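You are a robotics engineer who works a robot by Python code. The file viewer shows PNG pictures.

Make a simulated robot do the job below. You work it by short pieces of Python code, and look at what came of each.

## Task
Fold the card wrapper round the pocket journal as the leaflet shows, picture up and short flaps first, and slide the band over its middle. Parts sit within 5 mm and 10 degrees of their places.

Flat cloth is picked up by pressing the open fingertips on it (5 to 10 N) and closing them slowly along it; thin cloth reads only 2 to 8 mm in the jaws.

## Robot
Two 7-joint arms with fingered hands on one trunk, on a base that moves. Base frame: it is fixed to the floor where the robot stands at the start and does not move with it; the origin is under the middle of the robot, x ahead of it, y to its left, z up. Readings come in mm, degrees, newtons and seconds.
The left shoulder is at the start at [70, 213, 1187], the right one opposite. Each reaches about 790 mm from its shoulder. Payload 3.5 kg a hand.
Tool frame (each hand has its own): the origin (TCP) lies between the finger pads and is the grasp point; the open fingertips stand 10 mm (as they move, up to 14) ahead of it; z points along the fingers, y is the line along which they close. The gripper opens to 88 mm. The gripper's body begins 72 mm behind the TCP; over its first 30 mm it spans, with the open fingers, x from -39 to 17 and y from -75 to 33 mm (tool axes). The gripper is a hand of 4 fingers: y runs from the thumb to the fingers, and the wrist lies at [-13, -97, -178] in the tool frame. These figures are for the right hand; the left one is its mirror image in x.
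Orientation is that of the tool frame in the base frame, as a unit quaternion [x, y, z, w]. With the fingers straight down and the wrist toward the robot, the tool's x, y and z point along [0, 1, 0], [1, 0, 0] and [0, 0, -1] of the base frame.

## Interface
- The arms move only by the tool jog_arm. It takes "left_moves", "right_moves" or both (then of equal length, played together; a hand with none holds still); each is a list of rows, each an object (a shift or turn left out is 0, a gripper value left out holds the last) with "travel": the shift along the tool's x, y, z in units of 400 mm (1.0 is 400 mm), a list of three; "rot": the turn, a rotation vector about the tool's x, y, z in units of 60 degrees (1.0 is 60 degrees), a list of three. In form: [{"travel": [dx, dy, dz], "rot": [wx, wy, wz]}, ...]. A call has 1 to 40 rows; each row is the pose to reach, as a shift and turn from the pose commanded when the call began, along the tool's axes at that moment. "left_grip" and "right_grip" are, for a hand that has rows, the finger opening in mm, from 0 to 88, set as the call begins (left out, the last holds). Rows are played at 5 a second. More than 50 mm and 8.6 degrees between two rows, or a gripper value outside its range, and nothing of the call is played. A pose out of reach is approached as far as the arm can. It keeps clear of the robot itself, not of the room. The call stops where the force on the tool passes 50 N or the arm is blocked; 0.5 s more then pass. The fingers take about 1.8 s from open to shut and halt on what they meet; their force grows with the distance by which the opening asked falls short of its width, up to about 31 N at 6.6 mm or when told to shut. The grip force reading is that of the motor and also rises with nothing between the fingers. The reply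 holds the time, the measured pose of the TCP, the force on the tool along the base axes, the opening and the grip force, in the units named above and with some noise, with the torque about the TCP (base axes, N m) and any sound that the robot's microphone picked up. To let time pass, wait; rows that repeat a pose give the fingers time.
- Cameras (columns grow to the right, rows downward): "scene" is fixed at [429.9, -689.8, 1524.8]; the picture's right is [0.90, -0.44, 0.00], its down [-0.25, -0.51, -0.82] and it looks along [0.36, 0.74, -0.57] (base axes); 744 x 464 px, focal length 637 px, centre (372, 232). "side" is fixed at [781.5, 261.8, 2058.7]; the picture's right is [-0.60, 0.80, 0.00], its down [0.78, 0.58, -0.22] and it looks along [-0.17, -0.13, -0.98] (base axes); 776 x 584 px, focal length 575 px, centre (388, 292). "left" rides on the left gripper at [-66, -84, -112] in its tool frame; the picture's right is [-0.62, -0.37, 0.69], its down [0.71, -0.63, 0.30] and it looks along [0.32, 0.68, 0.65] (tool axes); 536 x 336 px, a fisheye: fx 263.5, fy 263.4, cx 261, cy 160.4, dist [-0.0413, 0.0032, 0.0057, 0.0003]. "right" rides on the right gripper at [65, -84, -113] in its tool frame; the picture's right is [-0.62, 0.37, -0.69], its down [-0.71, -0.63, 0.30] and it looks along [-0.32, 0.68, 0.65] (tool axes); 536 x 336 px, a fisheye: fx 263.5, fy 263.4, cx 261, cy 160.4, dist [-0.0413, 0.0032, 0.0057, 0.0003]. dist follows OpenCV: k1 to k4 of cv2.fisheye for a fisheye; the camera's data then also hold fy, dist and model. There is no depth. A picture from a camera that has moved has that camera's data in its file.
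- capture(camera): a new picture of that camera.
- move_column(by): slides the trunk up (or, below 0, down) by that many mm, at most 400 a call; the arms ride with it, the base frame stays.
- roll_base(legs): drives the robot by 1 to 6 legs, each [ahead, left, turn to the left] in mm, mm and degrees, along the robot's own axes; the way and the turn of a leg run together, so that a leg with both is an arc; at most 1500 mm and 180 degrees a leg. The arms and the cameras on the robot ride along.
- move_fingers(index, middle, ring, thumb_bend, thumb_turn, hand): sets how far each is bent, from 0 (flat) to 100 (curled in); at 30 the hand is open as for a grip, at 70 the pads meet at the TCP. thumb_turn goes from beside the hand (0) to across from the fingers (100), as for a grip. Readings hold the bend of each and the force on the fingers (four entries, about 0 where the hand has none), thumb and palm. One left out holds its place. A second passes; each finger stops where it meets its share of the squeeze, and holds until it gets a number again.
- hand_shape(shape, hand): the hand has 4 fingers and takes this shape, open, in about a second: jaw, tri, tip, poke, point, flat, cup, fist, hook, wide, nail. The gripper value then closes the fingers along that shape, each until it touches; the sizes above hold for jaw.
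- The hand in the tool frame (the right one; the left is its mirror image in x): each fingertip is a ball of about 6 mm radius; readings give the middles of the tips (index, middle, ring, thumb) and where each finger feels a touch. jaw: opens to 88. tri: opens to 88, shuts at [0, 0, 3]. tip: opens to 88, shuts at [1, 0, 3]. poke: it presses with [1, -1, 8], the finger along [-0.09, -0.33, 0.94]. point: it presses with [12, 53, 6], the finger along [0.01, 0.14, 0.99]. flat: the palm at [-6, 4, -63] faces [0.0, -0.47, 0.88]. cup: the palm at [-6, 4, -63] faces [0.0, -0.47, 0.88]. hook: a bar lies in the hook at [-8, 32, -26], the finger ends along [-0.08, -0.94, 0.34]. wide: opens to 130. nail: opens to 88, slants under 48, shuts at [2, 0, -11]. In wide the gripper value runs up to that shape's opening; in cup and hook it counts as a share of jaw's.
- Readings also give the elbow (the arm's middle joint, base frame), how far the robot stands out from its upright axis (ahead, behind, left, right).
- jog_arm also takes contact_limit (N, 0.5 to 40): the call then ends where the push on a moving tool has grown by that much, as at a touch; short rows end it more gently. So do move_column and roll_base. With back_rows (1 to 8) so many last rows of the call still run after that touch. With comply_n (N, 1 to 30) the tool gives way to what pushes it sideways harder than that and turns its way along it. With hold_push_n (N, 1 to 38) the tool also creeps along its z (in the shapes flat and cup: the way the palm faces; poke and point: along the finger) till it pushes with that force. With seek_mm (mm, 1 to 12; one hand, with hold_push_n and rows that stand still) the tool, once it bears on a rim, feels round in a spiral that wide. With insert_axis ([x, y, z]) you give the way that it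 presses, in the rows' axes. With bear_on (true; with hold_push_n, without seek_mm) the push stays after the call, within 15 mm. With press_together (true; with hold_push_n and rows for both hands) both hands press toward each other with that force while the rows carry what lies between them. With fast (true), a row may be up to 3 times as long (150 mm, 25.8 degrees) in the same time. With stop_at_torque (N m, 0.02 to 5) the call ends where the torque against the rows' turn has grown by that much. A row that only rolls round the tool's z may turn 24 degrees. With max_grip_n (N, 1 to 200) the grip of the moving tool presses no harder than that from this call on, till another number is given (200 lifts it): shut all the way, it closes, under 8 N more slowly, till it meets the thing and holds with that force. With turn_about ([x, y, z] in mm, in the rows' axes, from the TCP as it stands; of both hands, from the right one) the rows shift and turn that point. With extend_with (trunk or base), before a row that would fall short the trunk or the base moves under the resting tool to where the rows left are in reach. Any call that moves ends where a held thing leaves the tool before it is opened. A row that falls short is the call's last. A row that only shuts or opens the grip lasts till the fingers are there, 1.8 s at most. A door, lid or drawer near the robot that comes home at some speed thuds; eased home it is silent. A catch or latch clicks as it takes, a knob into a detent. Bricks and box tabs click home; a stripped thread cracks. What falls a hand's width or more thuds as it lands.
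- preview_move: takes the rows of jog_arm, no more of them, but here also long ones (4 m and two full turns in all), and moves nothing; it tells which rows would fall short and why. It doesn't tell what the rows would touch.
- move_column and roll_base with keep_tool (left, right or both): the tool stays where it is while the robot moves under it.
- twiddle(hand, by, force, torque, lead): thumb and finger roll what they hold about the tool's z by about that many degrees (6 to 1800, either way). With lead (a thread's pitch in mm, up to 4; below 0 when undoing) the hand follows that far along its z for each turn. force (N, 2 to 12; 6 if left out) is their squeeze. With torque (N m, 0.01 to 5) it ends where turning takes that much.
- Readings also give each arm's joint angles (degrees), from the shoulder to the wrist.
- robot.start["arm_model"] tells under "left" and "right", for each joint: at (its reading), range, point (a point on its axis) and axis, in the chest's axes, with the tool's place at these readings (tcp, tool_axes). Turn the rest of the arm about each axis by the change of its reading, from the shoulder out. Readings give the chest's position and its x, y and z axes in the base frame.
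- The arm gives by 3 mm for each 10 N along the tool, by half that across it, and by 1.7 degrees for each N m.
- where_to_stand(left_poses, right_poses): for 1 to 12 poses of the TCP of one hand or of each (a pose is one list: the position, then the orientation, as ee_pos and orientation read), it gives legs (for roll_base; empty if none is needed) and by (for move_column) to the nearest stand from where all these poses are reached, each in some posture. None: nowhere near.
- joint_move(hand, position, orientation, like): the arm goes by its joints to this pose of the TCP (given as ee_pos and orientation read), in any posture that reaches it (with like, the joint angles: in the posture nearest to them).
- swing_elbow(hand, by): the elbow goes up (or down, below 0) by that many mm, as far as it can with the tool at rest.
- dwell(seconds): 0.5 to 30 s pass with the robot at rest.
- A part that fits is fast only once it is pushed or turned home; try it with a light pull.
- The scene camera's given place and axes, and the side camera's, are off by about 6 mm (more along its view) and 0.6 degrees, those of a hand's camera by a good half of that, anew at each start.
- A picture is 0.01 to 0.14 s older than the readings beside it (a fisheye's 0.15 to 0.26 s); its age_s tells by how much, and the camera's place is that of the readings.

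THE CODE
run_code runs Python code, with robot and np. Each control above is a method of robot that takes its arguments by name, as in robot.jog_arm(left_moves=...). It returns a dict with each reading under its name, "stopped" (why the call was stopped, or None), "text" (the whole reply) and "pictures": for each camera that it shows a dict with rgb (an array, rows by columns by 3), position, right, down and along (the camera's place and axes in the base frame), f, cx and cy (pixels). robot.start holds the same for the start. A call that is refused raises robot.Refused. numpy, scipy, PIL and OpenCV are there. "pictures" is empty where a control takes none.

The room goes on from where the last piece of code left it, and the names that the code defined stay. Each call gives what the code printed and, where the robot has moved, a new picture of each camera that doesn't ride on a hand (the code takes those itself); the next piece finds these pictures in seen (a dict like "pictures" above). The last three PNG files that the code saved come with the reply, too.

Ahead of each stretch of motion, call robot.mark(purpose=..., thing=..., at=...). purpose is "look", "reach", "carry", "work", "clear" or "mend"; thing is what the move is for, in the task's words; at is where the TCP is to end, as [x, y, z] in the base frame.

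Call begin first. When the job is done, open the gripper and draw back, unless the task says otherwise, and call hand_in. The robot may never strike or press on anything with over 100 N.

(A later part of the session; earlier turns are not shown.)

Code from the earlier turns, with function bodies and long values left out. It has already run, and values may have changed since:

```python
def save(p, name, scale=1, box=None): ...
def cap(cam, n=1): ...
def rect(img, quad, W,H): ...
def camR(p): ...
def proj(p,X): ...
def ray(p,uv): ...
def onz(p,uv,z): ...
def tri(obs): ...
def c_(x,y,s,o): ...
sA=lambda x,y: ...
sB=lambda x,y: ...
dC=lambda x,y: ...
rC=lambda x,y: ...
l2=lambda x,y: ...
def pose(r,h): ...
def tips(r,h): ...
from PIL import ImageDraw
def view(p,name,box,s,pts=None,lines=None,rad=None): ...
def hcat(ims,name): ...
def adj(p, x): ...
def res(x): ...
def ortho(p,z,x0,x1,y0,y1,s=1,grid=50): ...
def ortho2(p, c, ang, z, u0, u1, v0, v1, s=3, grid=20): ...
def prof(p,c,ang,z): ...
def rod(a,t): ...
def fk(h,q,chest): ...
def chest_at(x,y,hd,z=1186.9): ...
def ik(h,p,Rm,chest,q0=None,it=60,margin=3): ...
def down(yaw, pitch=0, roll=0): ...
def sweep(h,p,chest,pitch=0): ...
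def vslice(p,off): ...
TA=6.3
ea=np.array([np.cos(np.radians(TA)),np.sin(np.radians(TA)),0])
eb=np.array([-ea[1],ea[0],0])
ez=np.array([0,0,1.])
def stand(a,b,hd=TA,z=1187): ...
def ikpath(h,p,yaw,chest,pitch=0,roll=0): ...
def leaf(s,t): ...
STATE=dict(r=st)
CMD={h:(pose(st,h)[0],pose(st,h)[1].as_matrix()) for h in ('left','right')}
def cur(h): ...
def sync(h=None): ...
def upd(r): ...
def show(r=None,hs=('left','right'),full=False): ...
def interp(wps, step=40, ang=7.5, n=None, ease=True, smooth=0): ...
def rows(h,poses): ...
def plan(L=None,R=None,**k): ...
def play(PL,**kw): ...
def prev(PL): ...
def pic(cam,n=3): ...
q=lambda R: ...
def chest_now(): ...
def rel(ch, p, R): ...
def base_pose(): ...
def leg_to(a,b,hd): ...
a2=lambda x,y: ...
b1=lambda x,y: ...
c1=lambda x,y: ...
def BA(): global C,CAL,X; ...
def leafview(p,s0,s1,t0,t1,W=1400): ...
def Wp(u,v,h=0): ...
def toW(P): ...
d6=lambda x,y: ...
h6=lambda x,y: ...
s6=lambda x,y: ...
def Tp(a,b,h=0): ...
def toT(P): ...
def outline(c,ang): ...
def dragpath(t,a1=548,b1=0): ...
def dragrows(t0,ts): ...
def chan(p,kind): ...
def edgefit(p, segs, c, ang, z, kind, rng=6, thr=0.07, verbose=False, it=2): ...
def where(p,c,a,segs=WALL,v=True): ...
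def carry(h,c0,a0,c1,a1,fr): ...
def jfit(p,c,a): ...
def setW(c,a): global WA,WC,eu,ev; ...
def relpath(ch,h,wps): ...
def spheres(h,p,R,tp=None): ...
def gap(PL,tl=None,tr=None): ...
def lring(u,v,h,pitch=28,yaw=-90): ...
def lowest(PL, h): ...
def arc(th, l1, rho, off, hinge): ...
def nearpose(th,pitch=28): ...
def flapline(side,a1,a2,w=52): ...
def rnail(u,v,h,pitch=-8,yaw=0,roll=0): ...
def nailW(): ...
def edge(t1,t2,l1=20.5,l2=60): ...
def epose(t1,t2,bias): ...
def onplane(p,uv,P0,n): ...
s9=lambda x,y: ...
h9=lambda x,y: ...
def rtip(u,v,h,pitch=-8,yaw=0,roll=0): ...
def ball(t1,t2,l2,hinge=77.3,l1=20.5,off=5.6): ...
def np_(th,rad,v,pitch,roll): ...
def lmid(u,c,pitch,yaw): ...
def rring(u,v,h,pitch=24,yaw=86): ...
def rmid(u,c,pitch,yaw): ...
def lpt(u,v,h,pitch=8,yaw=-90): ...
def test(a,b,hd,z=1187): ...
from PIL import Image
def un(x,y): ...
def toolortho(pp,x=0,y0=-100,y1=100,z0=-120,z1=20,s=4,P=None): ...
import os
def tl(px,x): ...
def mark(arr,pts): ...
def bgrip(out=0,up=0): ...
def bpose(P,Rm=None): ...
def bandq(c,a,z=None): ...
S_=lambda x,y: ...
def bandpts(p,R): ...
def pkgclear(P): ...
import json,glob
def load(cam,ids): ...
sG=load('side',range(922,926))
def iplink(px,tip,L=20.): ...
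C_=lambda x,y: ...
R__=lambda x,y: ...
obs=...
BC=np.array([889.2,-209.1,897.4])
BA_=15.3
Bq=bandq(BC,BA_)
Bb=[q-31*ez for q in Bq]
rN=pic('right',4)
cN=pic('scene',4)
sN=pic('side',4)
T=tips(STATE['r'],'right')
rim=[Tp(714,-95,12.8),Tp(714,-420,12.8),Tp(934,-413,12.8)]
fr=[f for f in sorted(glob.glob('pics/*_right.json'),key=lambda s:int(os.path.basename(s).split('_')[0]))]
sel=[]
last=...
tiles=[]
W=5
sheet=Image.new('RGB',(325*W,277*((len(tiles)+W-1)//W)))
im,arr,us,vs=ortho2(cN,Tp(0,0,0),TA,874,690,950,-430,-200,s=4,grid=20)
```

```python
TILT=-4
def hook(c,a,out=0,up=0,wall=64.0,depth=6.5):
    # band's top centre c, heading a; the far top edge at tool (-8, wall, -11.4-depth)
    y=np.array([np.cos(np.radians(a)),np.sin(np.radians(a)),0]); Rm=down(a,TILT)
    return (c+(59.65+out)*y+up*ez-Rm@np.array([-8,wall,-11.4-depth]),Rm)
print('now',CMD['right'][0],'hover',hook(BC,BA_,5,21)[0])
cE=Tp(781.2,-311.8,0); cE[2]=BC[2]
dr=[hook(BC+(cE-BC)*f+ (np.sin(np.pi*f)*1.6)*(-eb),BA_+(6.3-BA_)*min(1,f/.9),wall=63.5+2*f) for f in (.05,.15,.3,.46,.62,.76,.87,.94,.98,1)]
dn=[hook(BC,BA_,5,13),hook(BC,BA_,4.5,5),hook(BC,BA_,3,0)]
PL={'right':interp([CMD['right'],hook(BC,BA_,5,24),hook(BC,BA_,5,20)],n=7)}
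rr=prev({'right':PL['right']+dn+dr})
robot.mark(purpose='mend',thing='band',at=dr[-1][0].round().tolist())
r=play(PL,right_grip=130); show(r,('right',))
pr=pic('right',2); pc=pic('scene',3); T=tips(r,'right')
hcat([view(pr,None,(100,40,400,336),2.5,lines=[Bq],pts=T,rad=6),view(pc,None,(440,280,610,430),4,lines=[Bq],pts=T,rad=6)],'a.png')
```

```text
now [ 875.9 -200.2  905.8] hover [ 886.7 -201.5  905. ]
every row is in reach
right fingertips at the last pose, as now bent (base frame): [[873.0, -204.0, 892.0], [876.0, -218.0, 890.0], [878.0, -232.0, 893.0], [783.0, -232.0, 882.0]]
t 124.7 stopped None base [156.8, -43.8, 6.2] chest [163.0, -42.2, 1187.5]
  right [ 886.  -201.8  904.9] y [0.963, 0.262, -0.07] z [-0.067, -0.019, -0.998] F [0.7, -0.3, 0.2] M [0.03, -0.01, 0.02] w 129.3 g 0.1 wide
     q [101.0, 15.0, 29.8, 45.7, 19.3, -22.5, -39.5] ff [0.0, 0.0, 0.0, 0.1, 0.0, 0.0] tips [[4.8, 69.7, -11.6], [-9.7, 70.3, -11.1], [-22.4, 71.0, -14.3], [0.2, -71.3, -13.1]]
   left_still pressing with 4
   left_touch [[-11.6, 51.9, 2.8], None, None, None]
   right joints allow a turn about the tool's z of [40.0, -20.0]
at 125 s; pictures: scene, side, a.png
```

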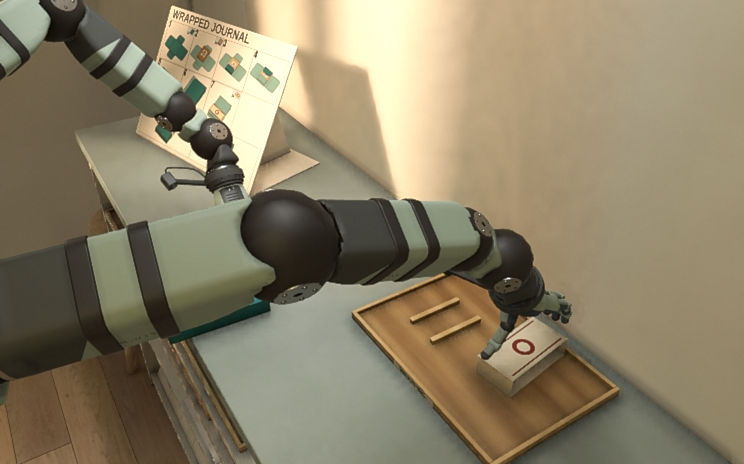

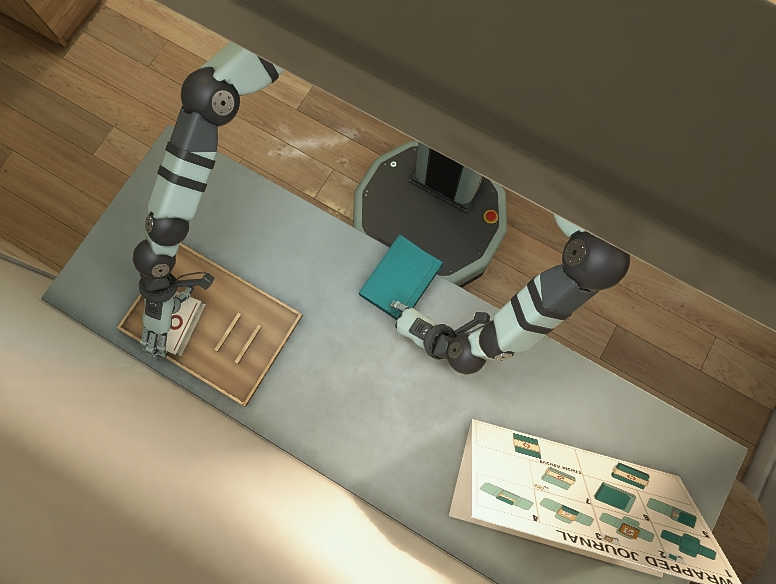

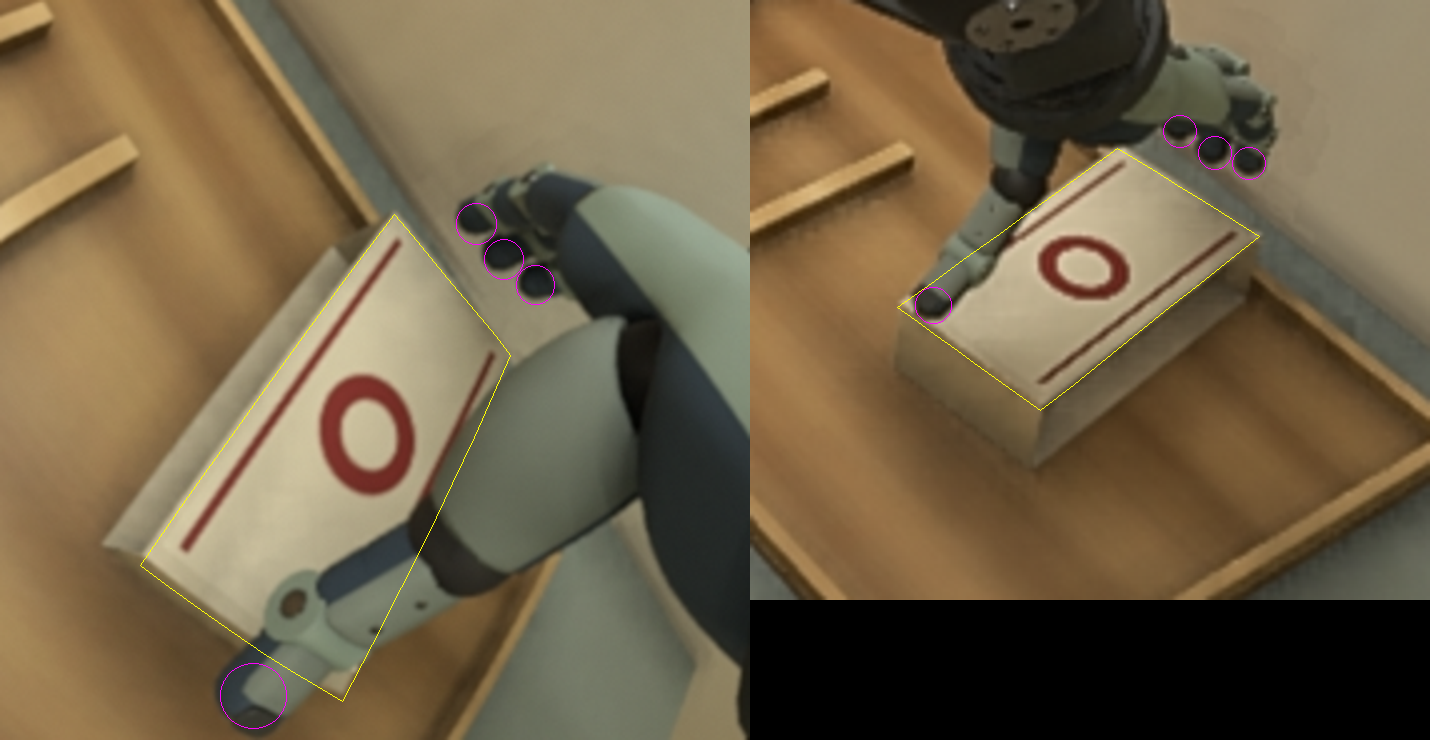

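```python
r=play({'right':dn+dr}); show(r,('right',))
BC2=cE; Bq=bandq(cE,6.3)
pr=pic('right',2); pc=pic('scene',3); ps=pic('side',3); T=tips(r,'right'); print(toT(T).round(1))
hcat([view(pr,None,(100,40,400,336),2.5,lines=[Bq],pts=T,rad=6),view(pc,None,(400,310,570,460),5,lines=[Bq],pts=T,rad=6)],'a.png')
ortho2(ps,Tp(0,0,0),TA,874,690,950,-430,-200,s=3,grid=20)[0].save('b.png')
```

```text
t 127.8 stopped None base [156.8, -43.7, 6.2] chest [163.2, -42.2, 1187.5]
  right [ 803.7 -217.4  885. ] y [0.992, 0.111, -0.067] z [-0.066, -0.008, -0.998] F [1.8, 0.6, -0.7] M [0.01, -0.04, 0.01] w 129.9 g 0.0 wide
     q [112.1, 25.6, 29.8, 81.1, 24.4, 2.0, -29.9] ff [0.8, 0.4, 0.5, 0.1, 0.0, 0.0] tips [[4.7, 71.2, -13.1], [-9.7, 70.3, -11.1], [-23.4, 72.2, -15.0], [0.2, -71.3, -13.1]]
   left_still pressing with 4
   left_touch [[-11.4, 52.0, 2.9], None, None, None]
   right_touch [[4.3, 64.1, -17.1], [-9.6, 66.4, -11.9], [-24.1, 66.2, -16.8], None]
   right joints allow a turn about the tool's z of [70.0, -80.0]
[[ 846.9 -299.4   32.1]
 [ 845.9 -313.8   30.2]
 [ 848.1 -327.5   34. ]
 [ 704.7 -304.2   41.6]]
at 128 s; pictures: scene, side, a.png, b.png
```

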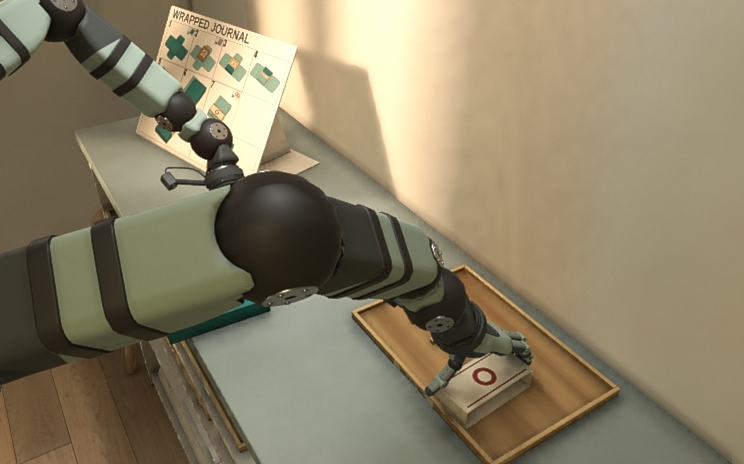

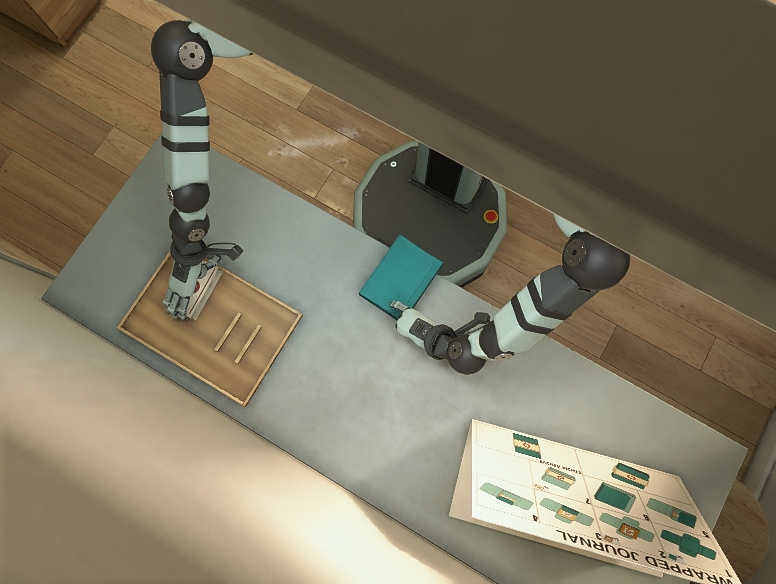

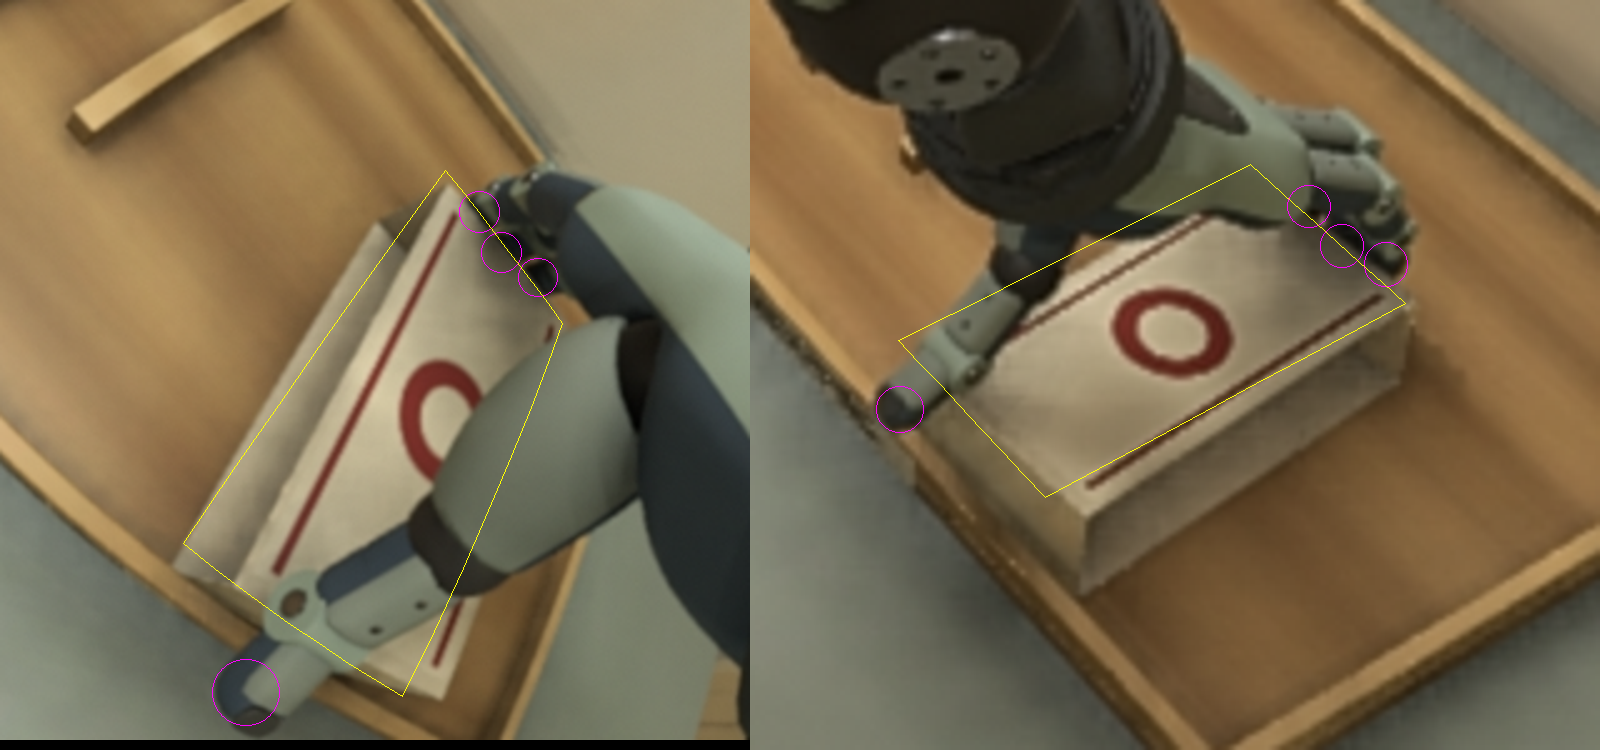

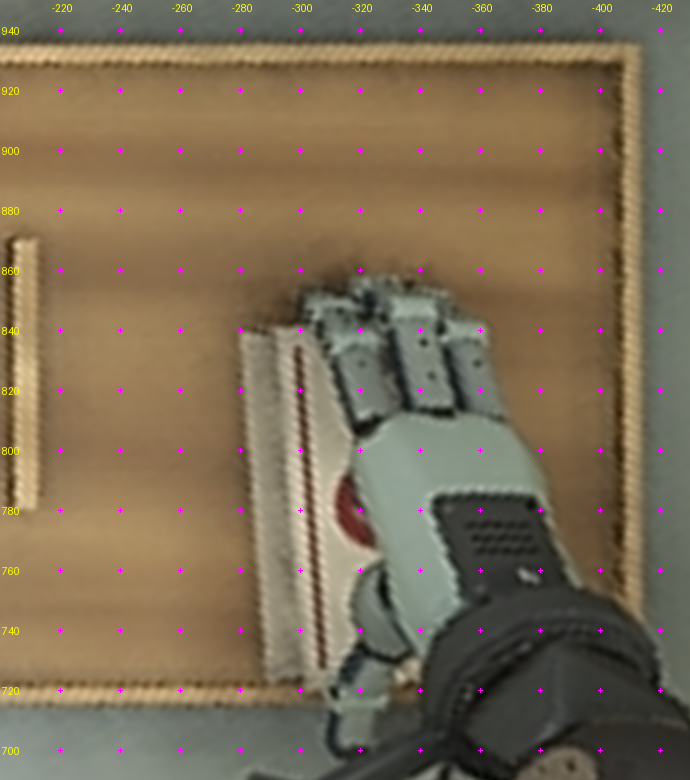

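```python
r=play({'right':[CMD['right']]*4},right_grip=60,max_grip_n=14); show(r,('right',)); print(r['right_bend'])
pr=pic('right',2); pc=pic('scene',3); ps=pic('side',3); T=tips(r,'right'); print(toT(T).round(1))
hcat([view(pr,None,(130,80,380,336),3.2,pts=T,rad=6),view(pc,None,(400,310,570,460),5,pts=T,rad=6)],'a.png')
```

```text
t 129.7 stopped None base [156.8, -43.8, 6.2] chest [162.7, -42.3, 1187.5]
  right [ 804.2 -217.   885.2] y [0.991, 0.111, -0.068] z [-0.068, -0.007, -0.998] F [2.8, 1.1, 2.1] M [0.0, 0.03, 0.04] w 124.8 g 11.1 wide
     q [112.3, 25.6, 29.8, 81.2, 24.5, 1.9, -29.8] ff [4.8, 1.7, 0.0, 0.0, 3.8, 0.0] tips [[4.9, 66.7, -10.2], [-9.3, 67.8, -9.4], [-23.2, 70.1, -14.3], [-0.2, -62.7, -7.7]]
   left_mean force [-0.06, 0.27, 4.3]
   left_still pressing with 4
   left_touch [[-10.7, 52.5, 2.8], None, None, None]
   right_mean force [1.8, 0.02, 1.24]
   right_touch [[5.1, 61.8, -14.9], [-9.7, 63.3, -8.6], None, [0.3, -56.1, -7.0]]
   right joints allow a turn about the tool's z of [70.0, -80.0]
[16.0, 18.0, 13.0, 0.0, 100.0]
[[ 842.8 -298.9   29.6]
 [ 843.8 -313.1   28.8]
 [ 846.5 -327.    33.5]
 [ 713.5 -304.3   35.9]]
at 130 s; pictures: scene, side, a.png
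```

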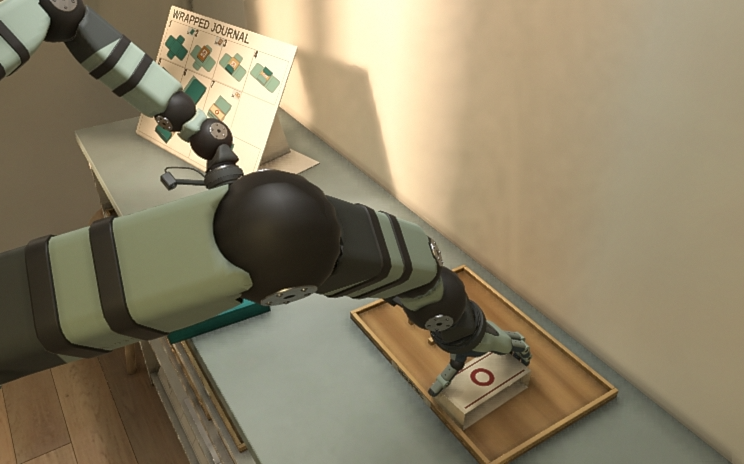

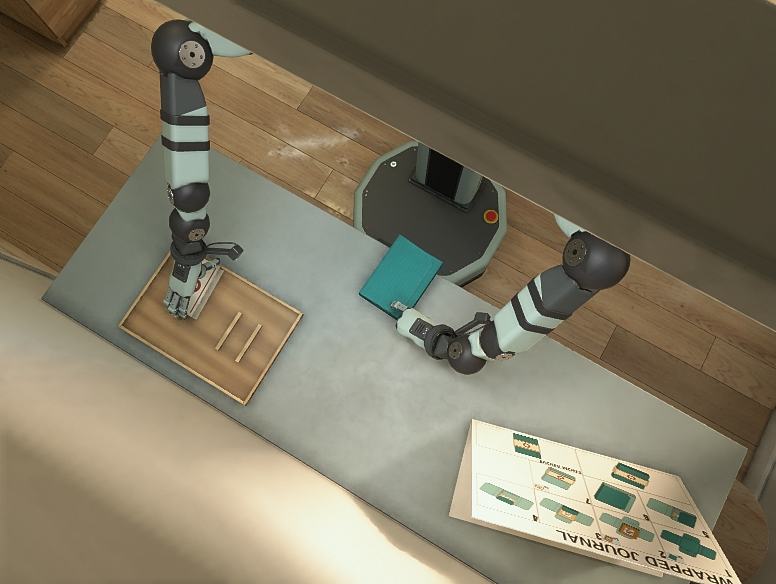

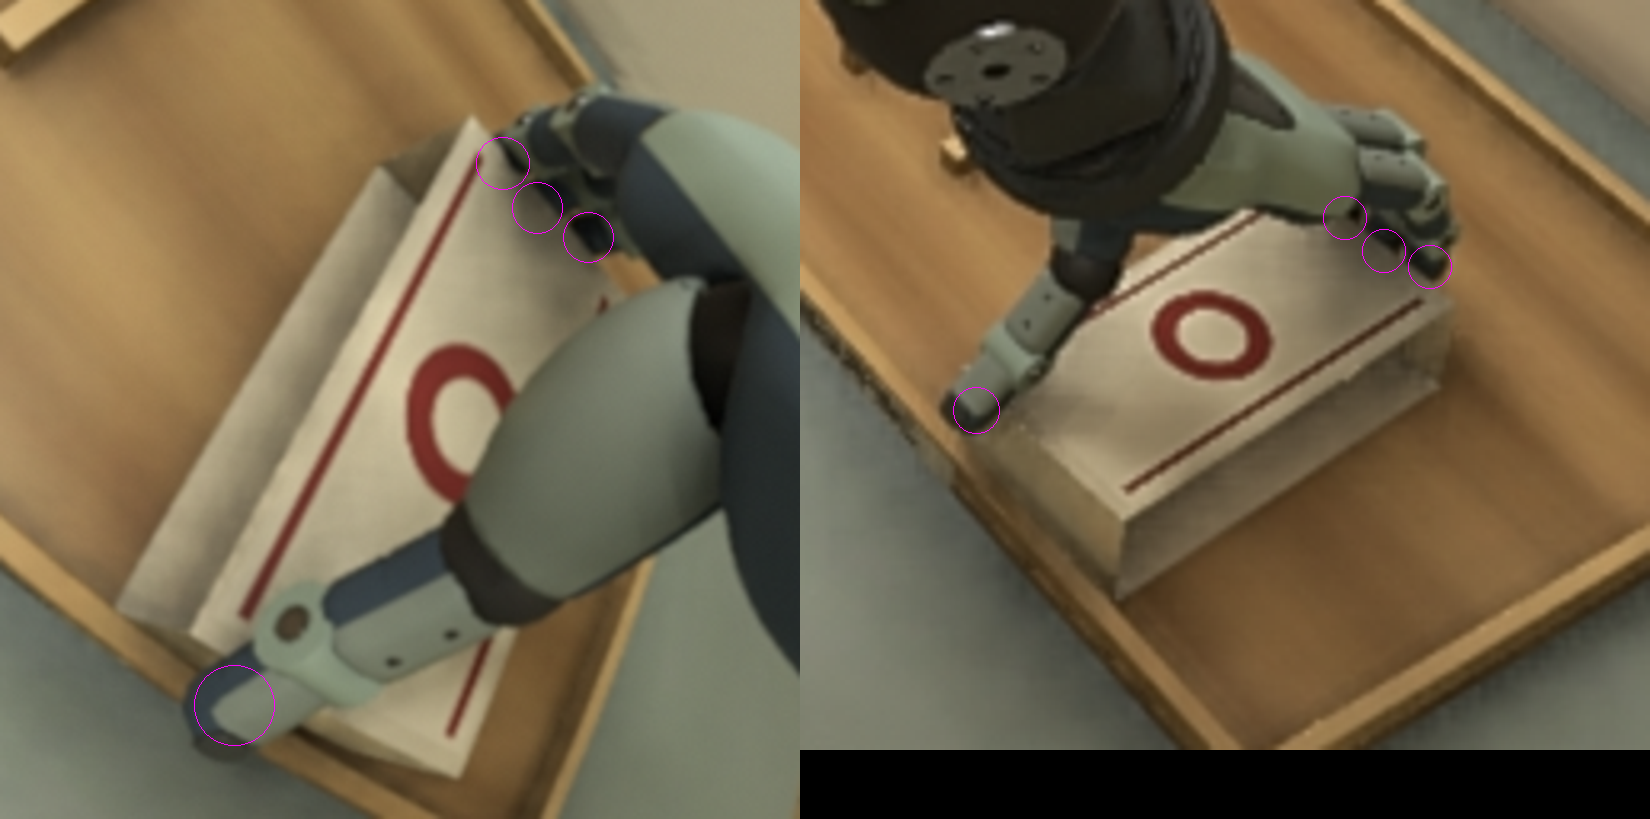

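```python
r=play({'right':[CMD['right']]*5},max_grip_n=20); show(r,('right',)); print(r['right_bend'])
pr=pic('right',2); pc=pic('scene',3); ps=pic('side',3); T=tips(r,'right'); print(toT(T).round(1))
hcat([view(pr,None,(130,80,380,336),3.2,pts=T,rad=6),view(pc,None,(400,310,570,460),5,pts=T,rad=6)],'a.png')
view(pr,'b.png',(170,240,270,330),9,pts=T[3:],rad=6)
```

```text
t 131.2 stopped None base [156.8, -43.7, 6.2] chest [162.6, -41.9, 1187.5]
  right [ 803.9 -218.1  887.5] y [0.991, 0.111, -0.072] z [-0.072, -0.005, -0.997] F [1.9, 0.0, 5.3] M [-0.02, 0.23, 0.02] w 122.0 g 16.9 wide
     q [112.4, 25.6, 29.8, 81.0, 24.6, 1.5, -29.8] ff [8.2, 2.8, 1.0, 0.0, 9.5, 0.0] tips [[4.9, 65.7, -9.4], [-9.3, 67.0, -8.6], [-22.9, 67.7, -11.0], [-0.1, -61.6, -6.3]]
   left_mean force [0.06, 0.15, 4.41]
   left_still pressing with 4
   left_touch [[-12.4, 51.9, 3.8], None, None, None]
   right_mean force [2.99, -0.07, 3.37]
   right_touch [[4.7, 61.6, -14.0], [-10.0, 62.0, -8.3], [-23.9, 64.2, -14.0], [0.6, -57.1, -6.7]]
   right joints allow a turn about the tool's z of [70.0, -80.0]
[18.0, 19.0, 15.0, 0.0, 100.0]
[[ 841.3 -300.    30.9]
 [ 842.6 -314.2   30. ]
 [ 843.5 -327.8   32.3]
 [ 714.1 -305.2   37. ]]
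at 131 s; pictures: scene, side, a.png, b.png
```

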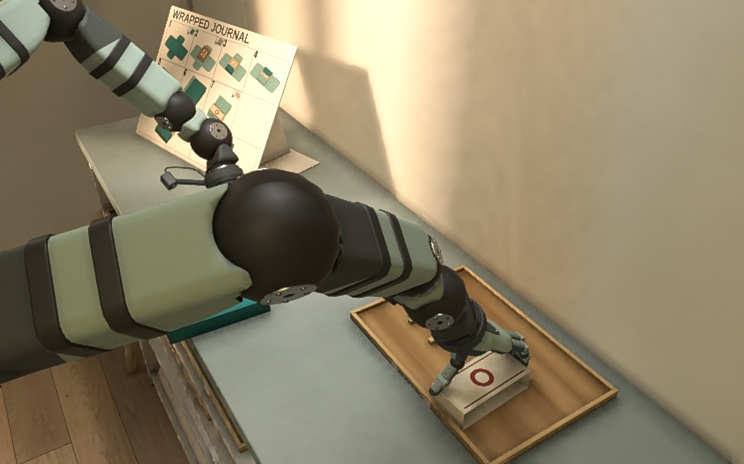

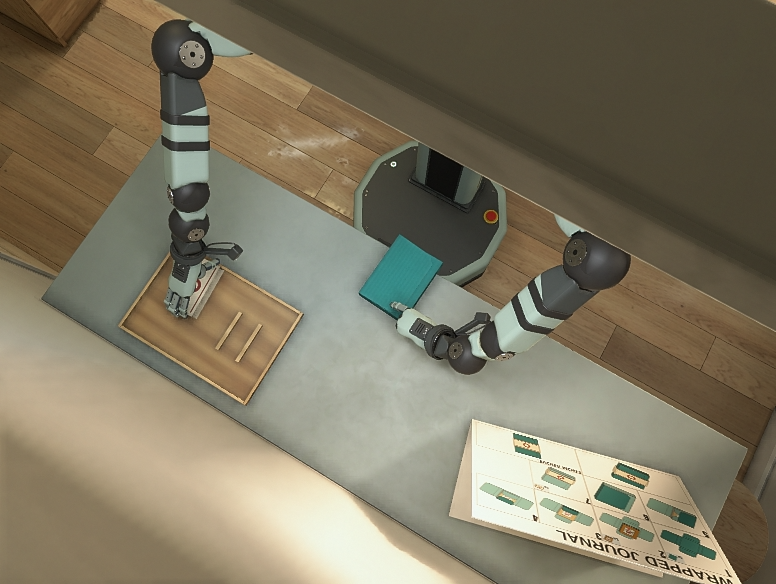

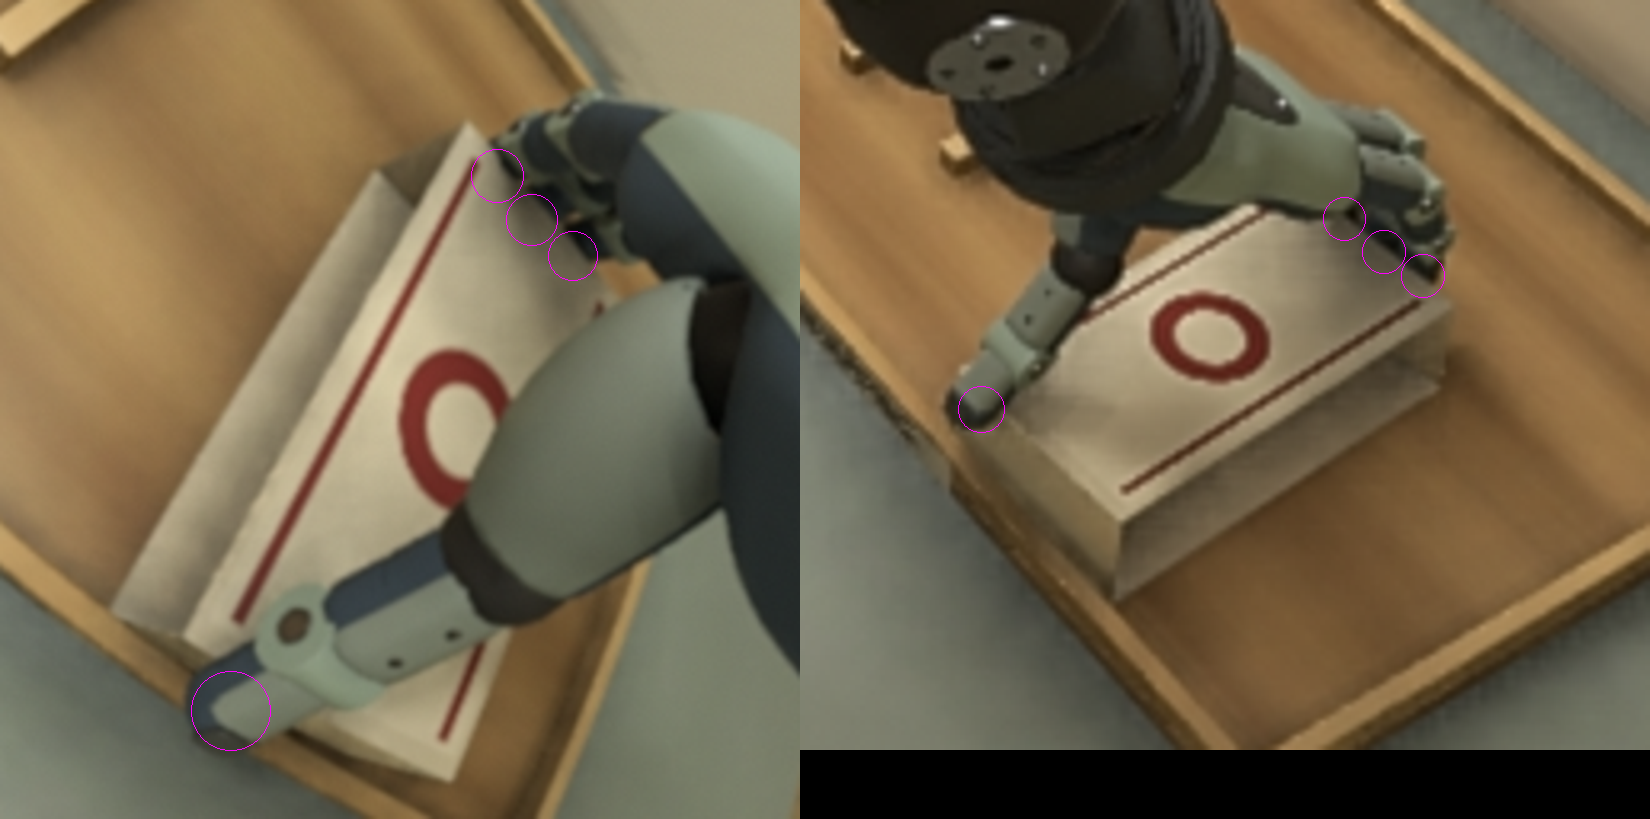

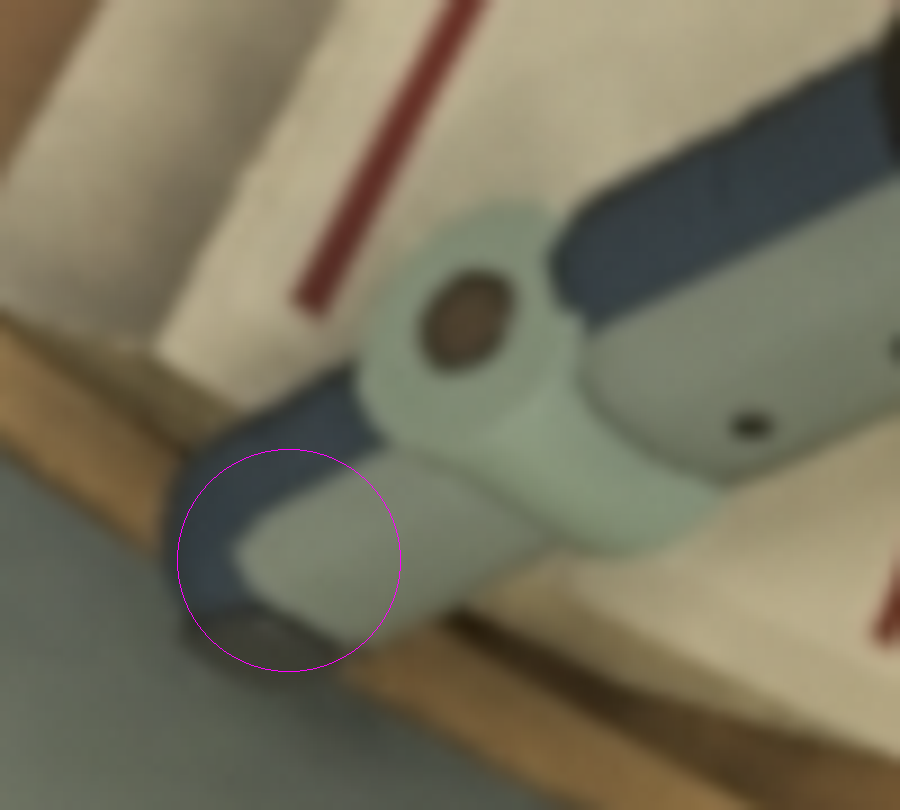

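```python
p0,R0_=CMD['right']; piv=p0+R0_@np.array([-8,62,-12.])
Rn=down(6.3,-3); pn=piv-Rn@np.array([-8,62,-12.])
r=play({'right':[(pn,Rn)]*9},max_grip_n=200); show(r,('right',)); print(r['right_bend'])
pr=pic('right',2); pc=pic('scene',3); ps=pic('side',3); T=tips(r,'right'); print(toT(T).round(1))
hcat([view(pr,None,(130,80,380,336),3.2,pts=T,rad=6),view(pc,None,(400,310,570,460),5,pts=T,rad=6)],'a.png')
view(pr,'b.png',(170,240,270,330),9,pts=T[3:],rad=6)
```

```text
t 133.2 stopped None base [156.8, -43.7, 6.2] chest [161.4, -43.5, 1187.4]
  right [ 804.9 -215.4  888.4] y [0.992, 0.11, -0.064] z [-0.063, -0.005, -0.998] F [2.6, -0.6, 7.6] M [-0.08, 0.44, 0.0] w 121.8 g 18.2 wide
     q [112.4, 25.7, 29.8, 81.3, 24.4, 2.1, -29.8] ff [9.7, 3.6, 2.1, 0.0, 14.6, 0.0] tips [[5.0, 65.0, -7.9], [-10.0, 66.5, -7.8], [-22.8, 67.1, -11.5], [-0.1, -61.6, -6.3]]
   left_mean force [-0.03, -0.33, 3.82]
   left_still pressing with 4
   left_touch [[-11.6, 52.2, 4.1], None, None, None]
   right_mean force [3.79, -0.23, 7.55]
   right_touch [[5.9, 61.0, -12.6], [-10.0, 62.0, -8.4], [-24.0, 63.0, -13.3], [0.6, -57.8, -4.8]]
   right joints allow a turn about the tool's z of [70.0, -80.0]
[18.0, 19.0, 16.0, 0.0, 100.0]
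[[ 841.8 -297.4   30.9]
 [ 843.3 -312.4   30.7]
 [ 844.1 -325.2   34.3]
 [ 715.3 -302.6   37.4]]
at 133 s; pictures: scene, side, a.png, b.png
```

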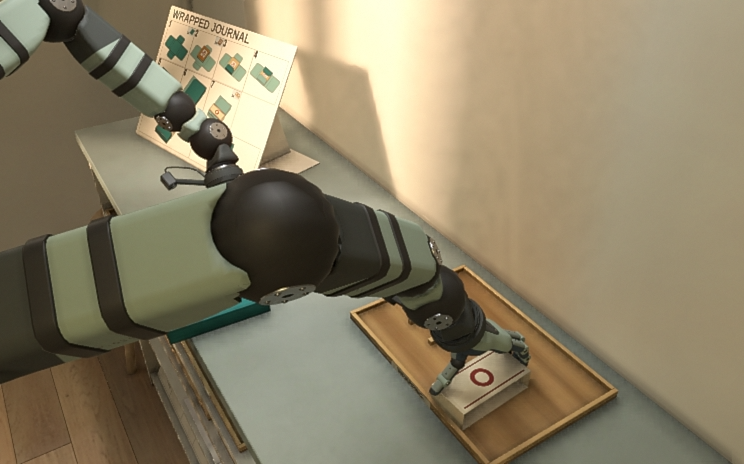

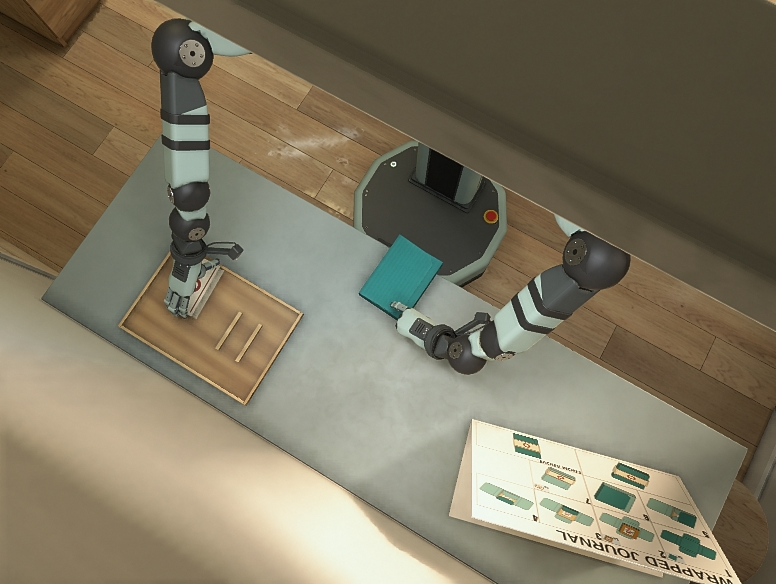

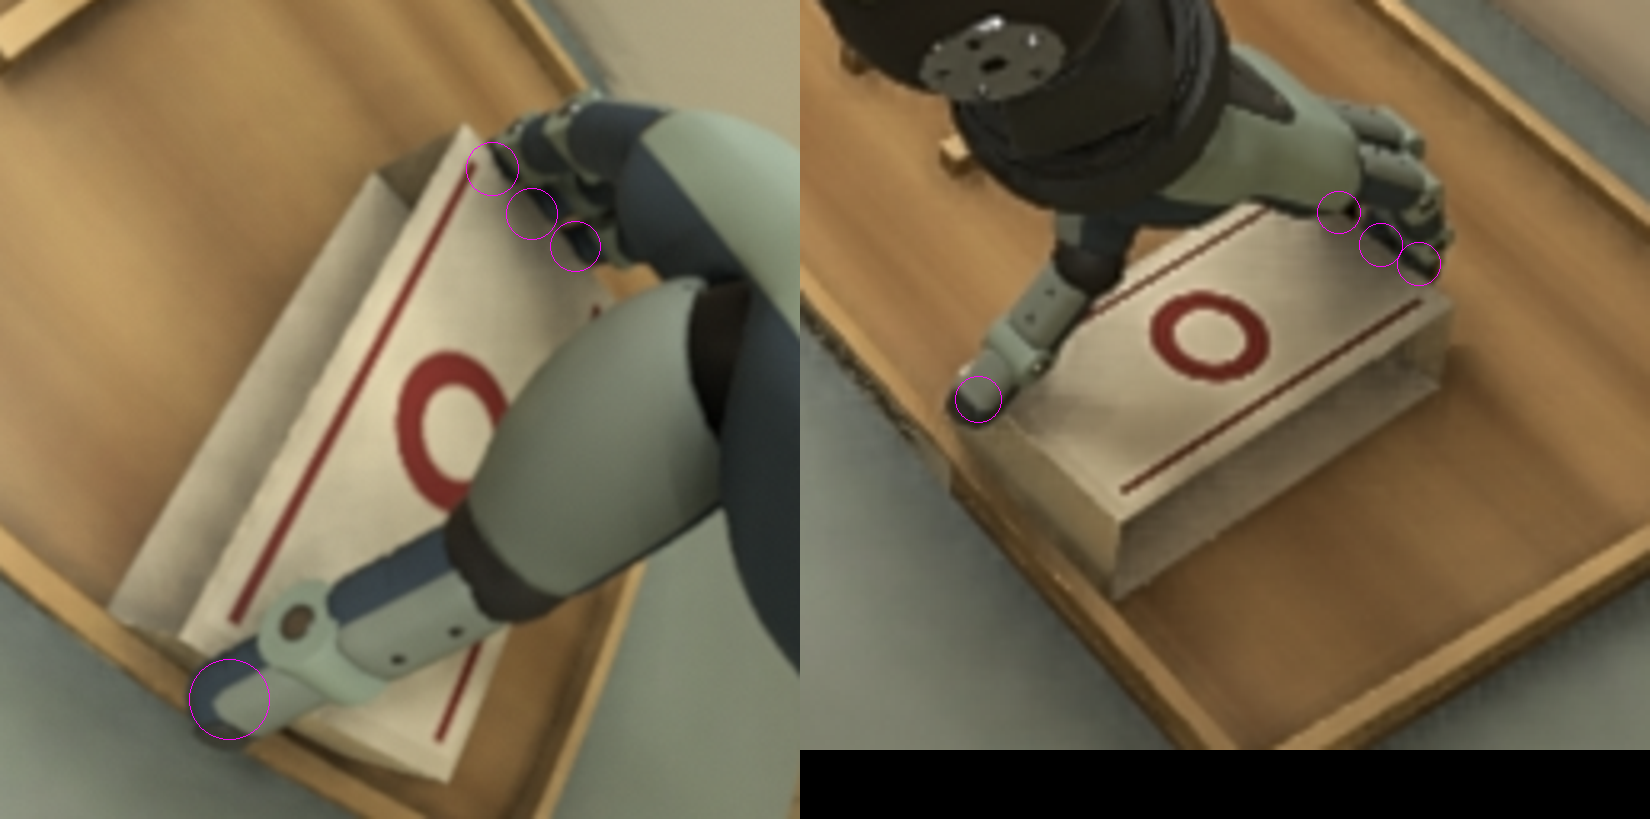

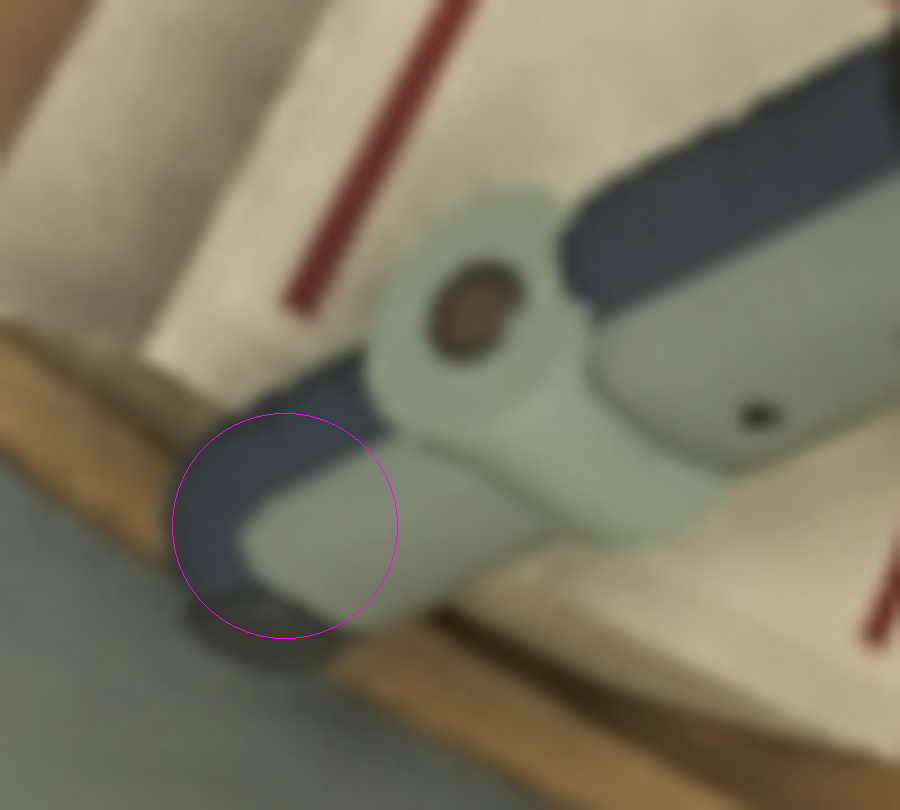

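```python
p0,R0_=CMD['right']
r=play({'right':[(p0+z*ez+f*ea,R0_) for z,f in ((2,.8),(4,1.6),(6,2),(9,2),(12,2),(15,2),(15,2),(15,2))]}); show(r,('right',)); print(r['right_bend'])
pr=pic('right',2); pc=pic('scene',3); ps=pic('side',3); T=tips(r,'right'); print(toT(T).round(1))
hcat([view(pr,None,(130,80,380,336),3.2),view(pc,None,(400,310,570,460),5)],'a.png')
```

```text
t 135.3 stopped None base [156.8, -43.7, 6.2] chest [162.8, -41.7, 1187.4]
  right [ 809.1 -215.6  905.8] y [0.992, 0.109, -0.058] z [-0.058, -0.005, -0.998] F [7.6, -0.1, 12.9] M [-0.06, 0.62, -0.04] w 103.2 g 27.4 wide
     q [114.6, 25.7, 29.9, 81.6, 25.6, 0.7, -29.5] ff [9.5, 4.1, 0.0, 0.0, 14.2, 0.0] tips [[4.8, 52.8, -0.8], [-9.9, 55.8, -1.3], [-23.6, 59.0, -6.2], [0.1, -40.0, 2.2]]
   left_mean force [0.43, -0.08, 3.5]
   left_still pressing with 4
   left_touch [[-11.7, 52.0, 4.4], None, None, None]
   right_mean force [6.24, -0.28, 9.76]
   right_touch [[4.9, 50.6, -4.1], [-9.6, 52.1, -1.3], None, [0.9, -44.1, 9.0]]
   right joints allow a turn about the tool's z of [70.0, -80.0]
[29.0, 26.0, 23.0, 33.0, 99.0]
[[ 833.3 -298.3   42.3]
 [ 836.3 -313.    42.6]
 [ 839.8 -326.7   47.3]
 [ 740.5 -302.9   44.7]]
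at 135 s; pictures: scene, side, a.png
```

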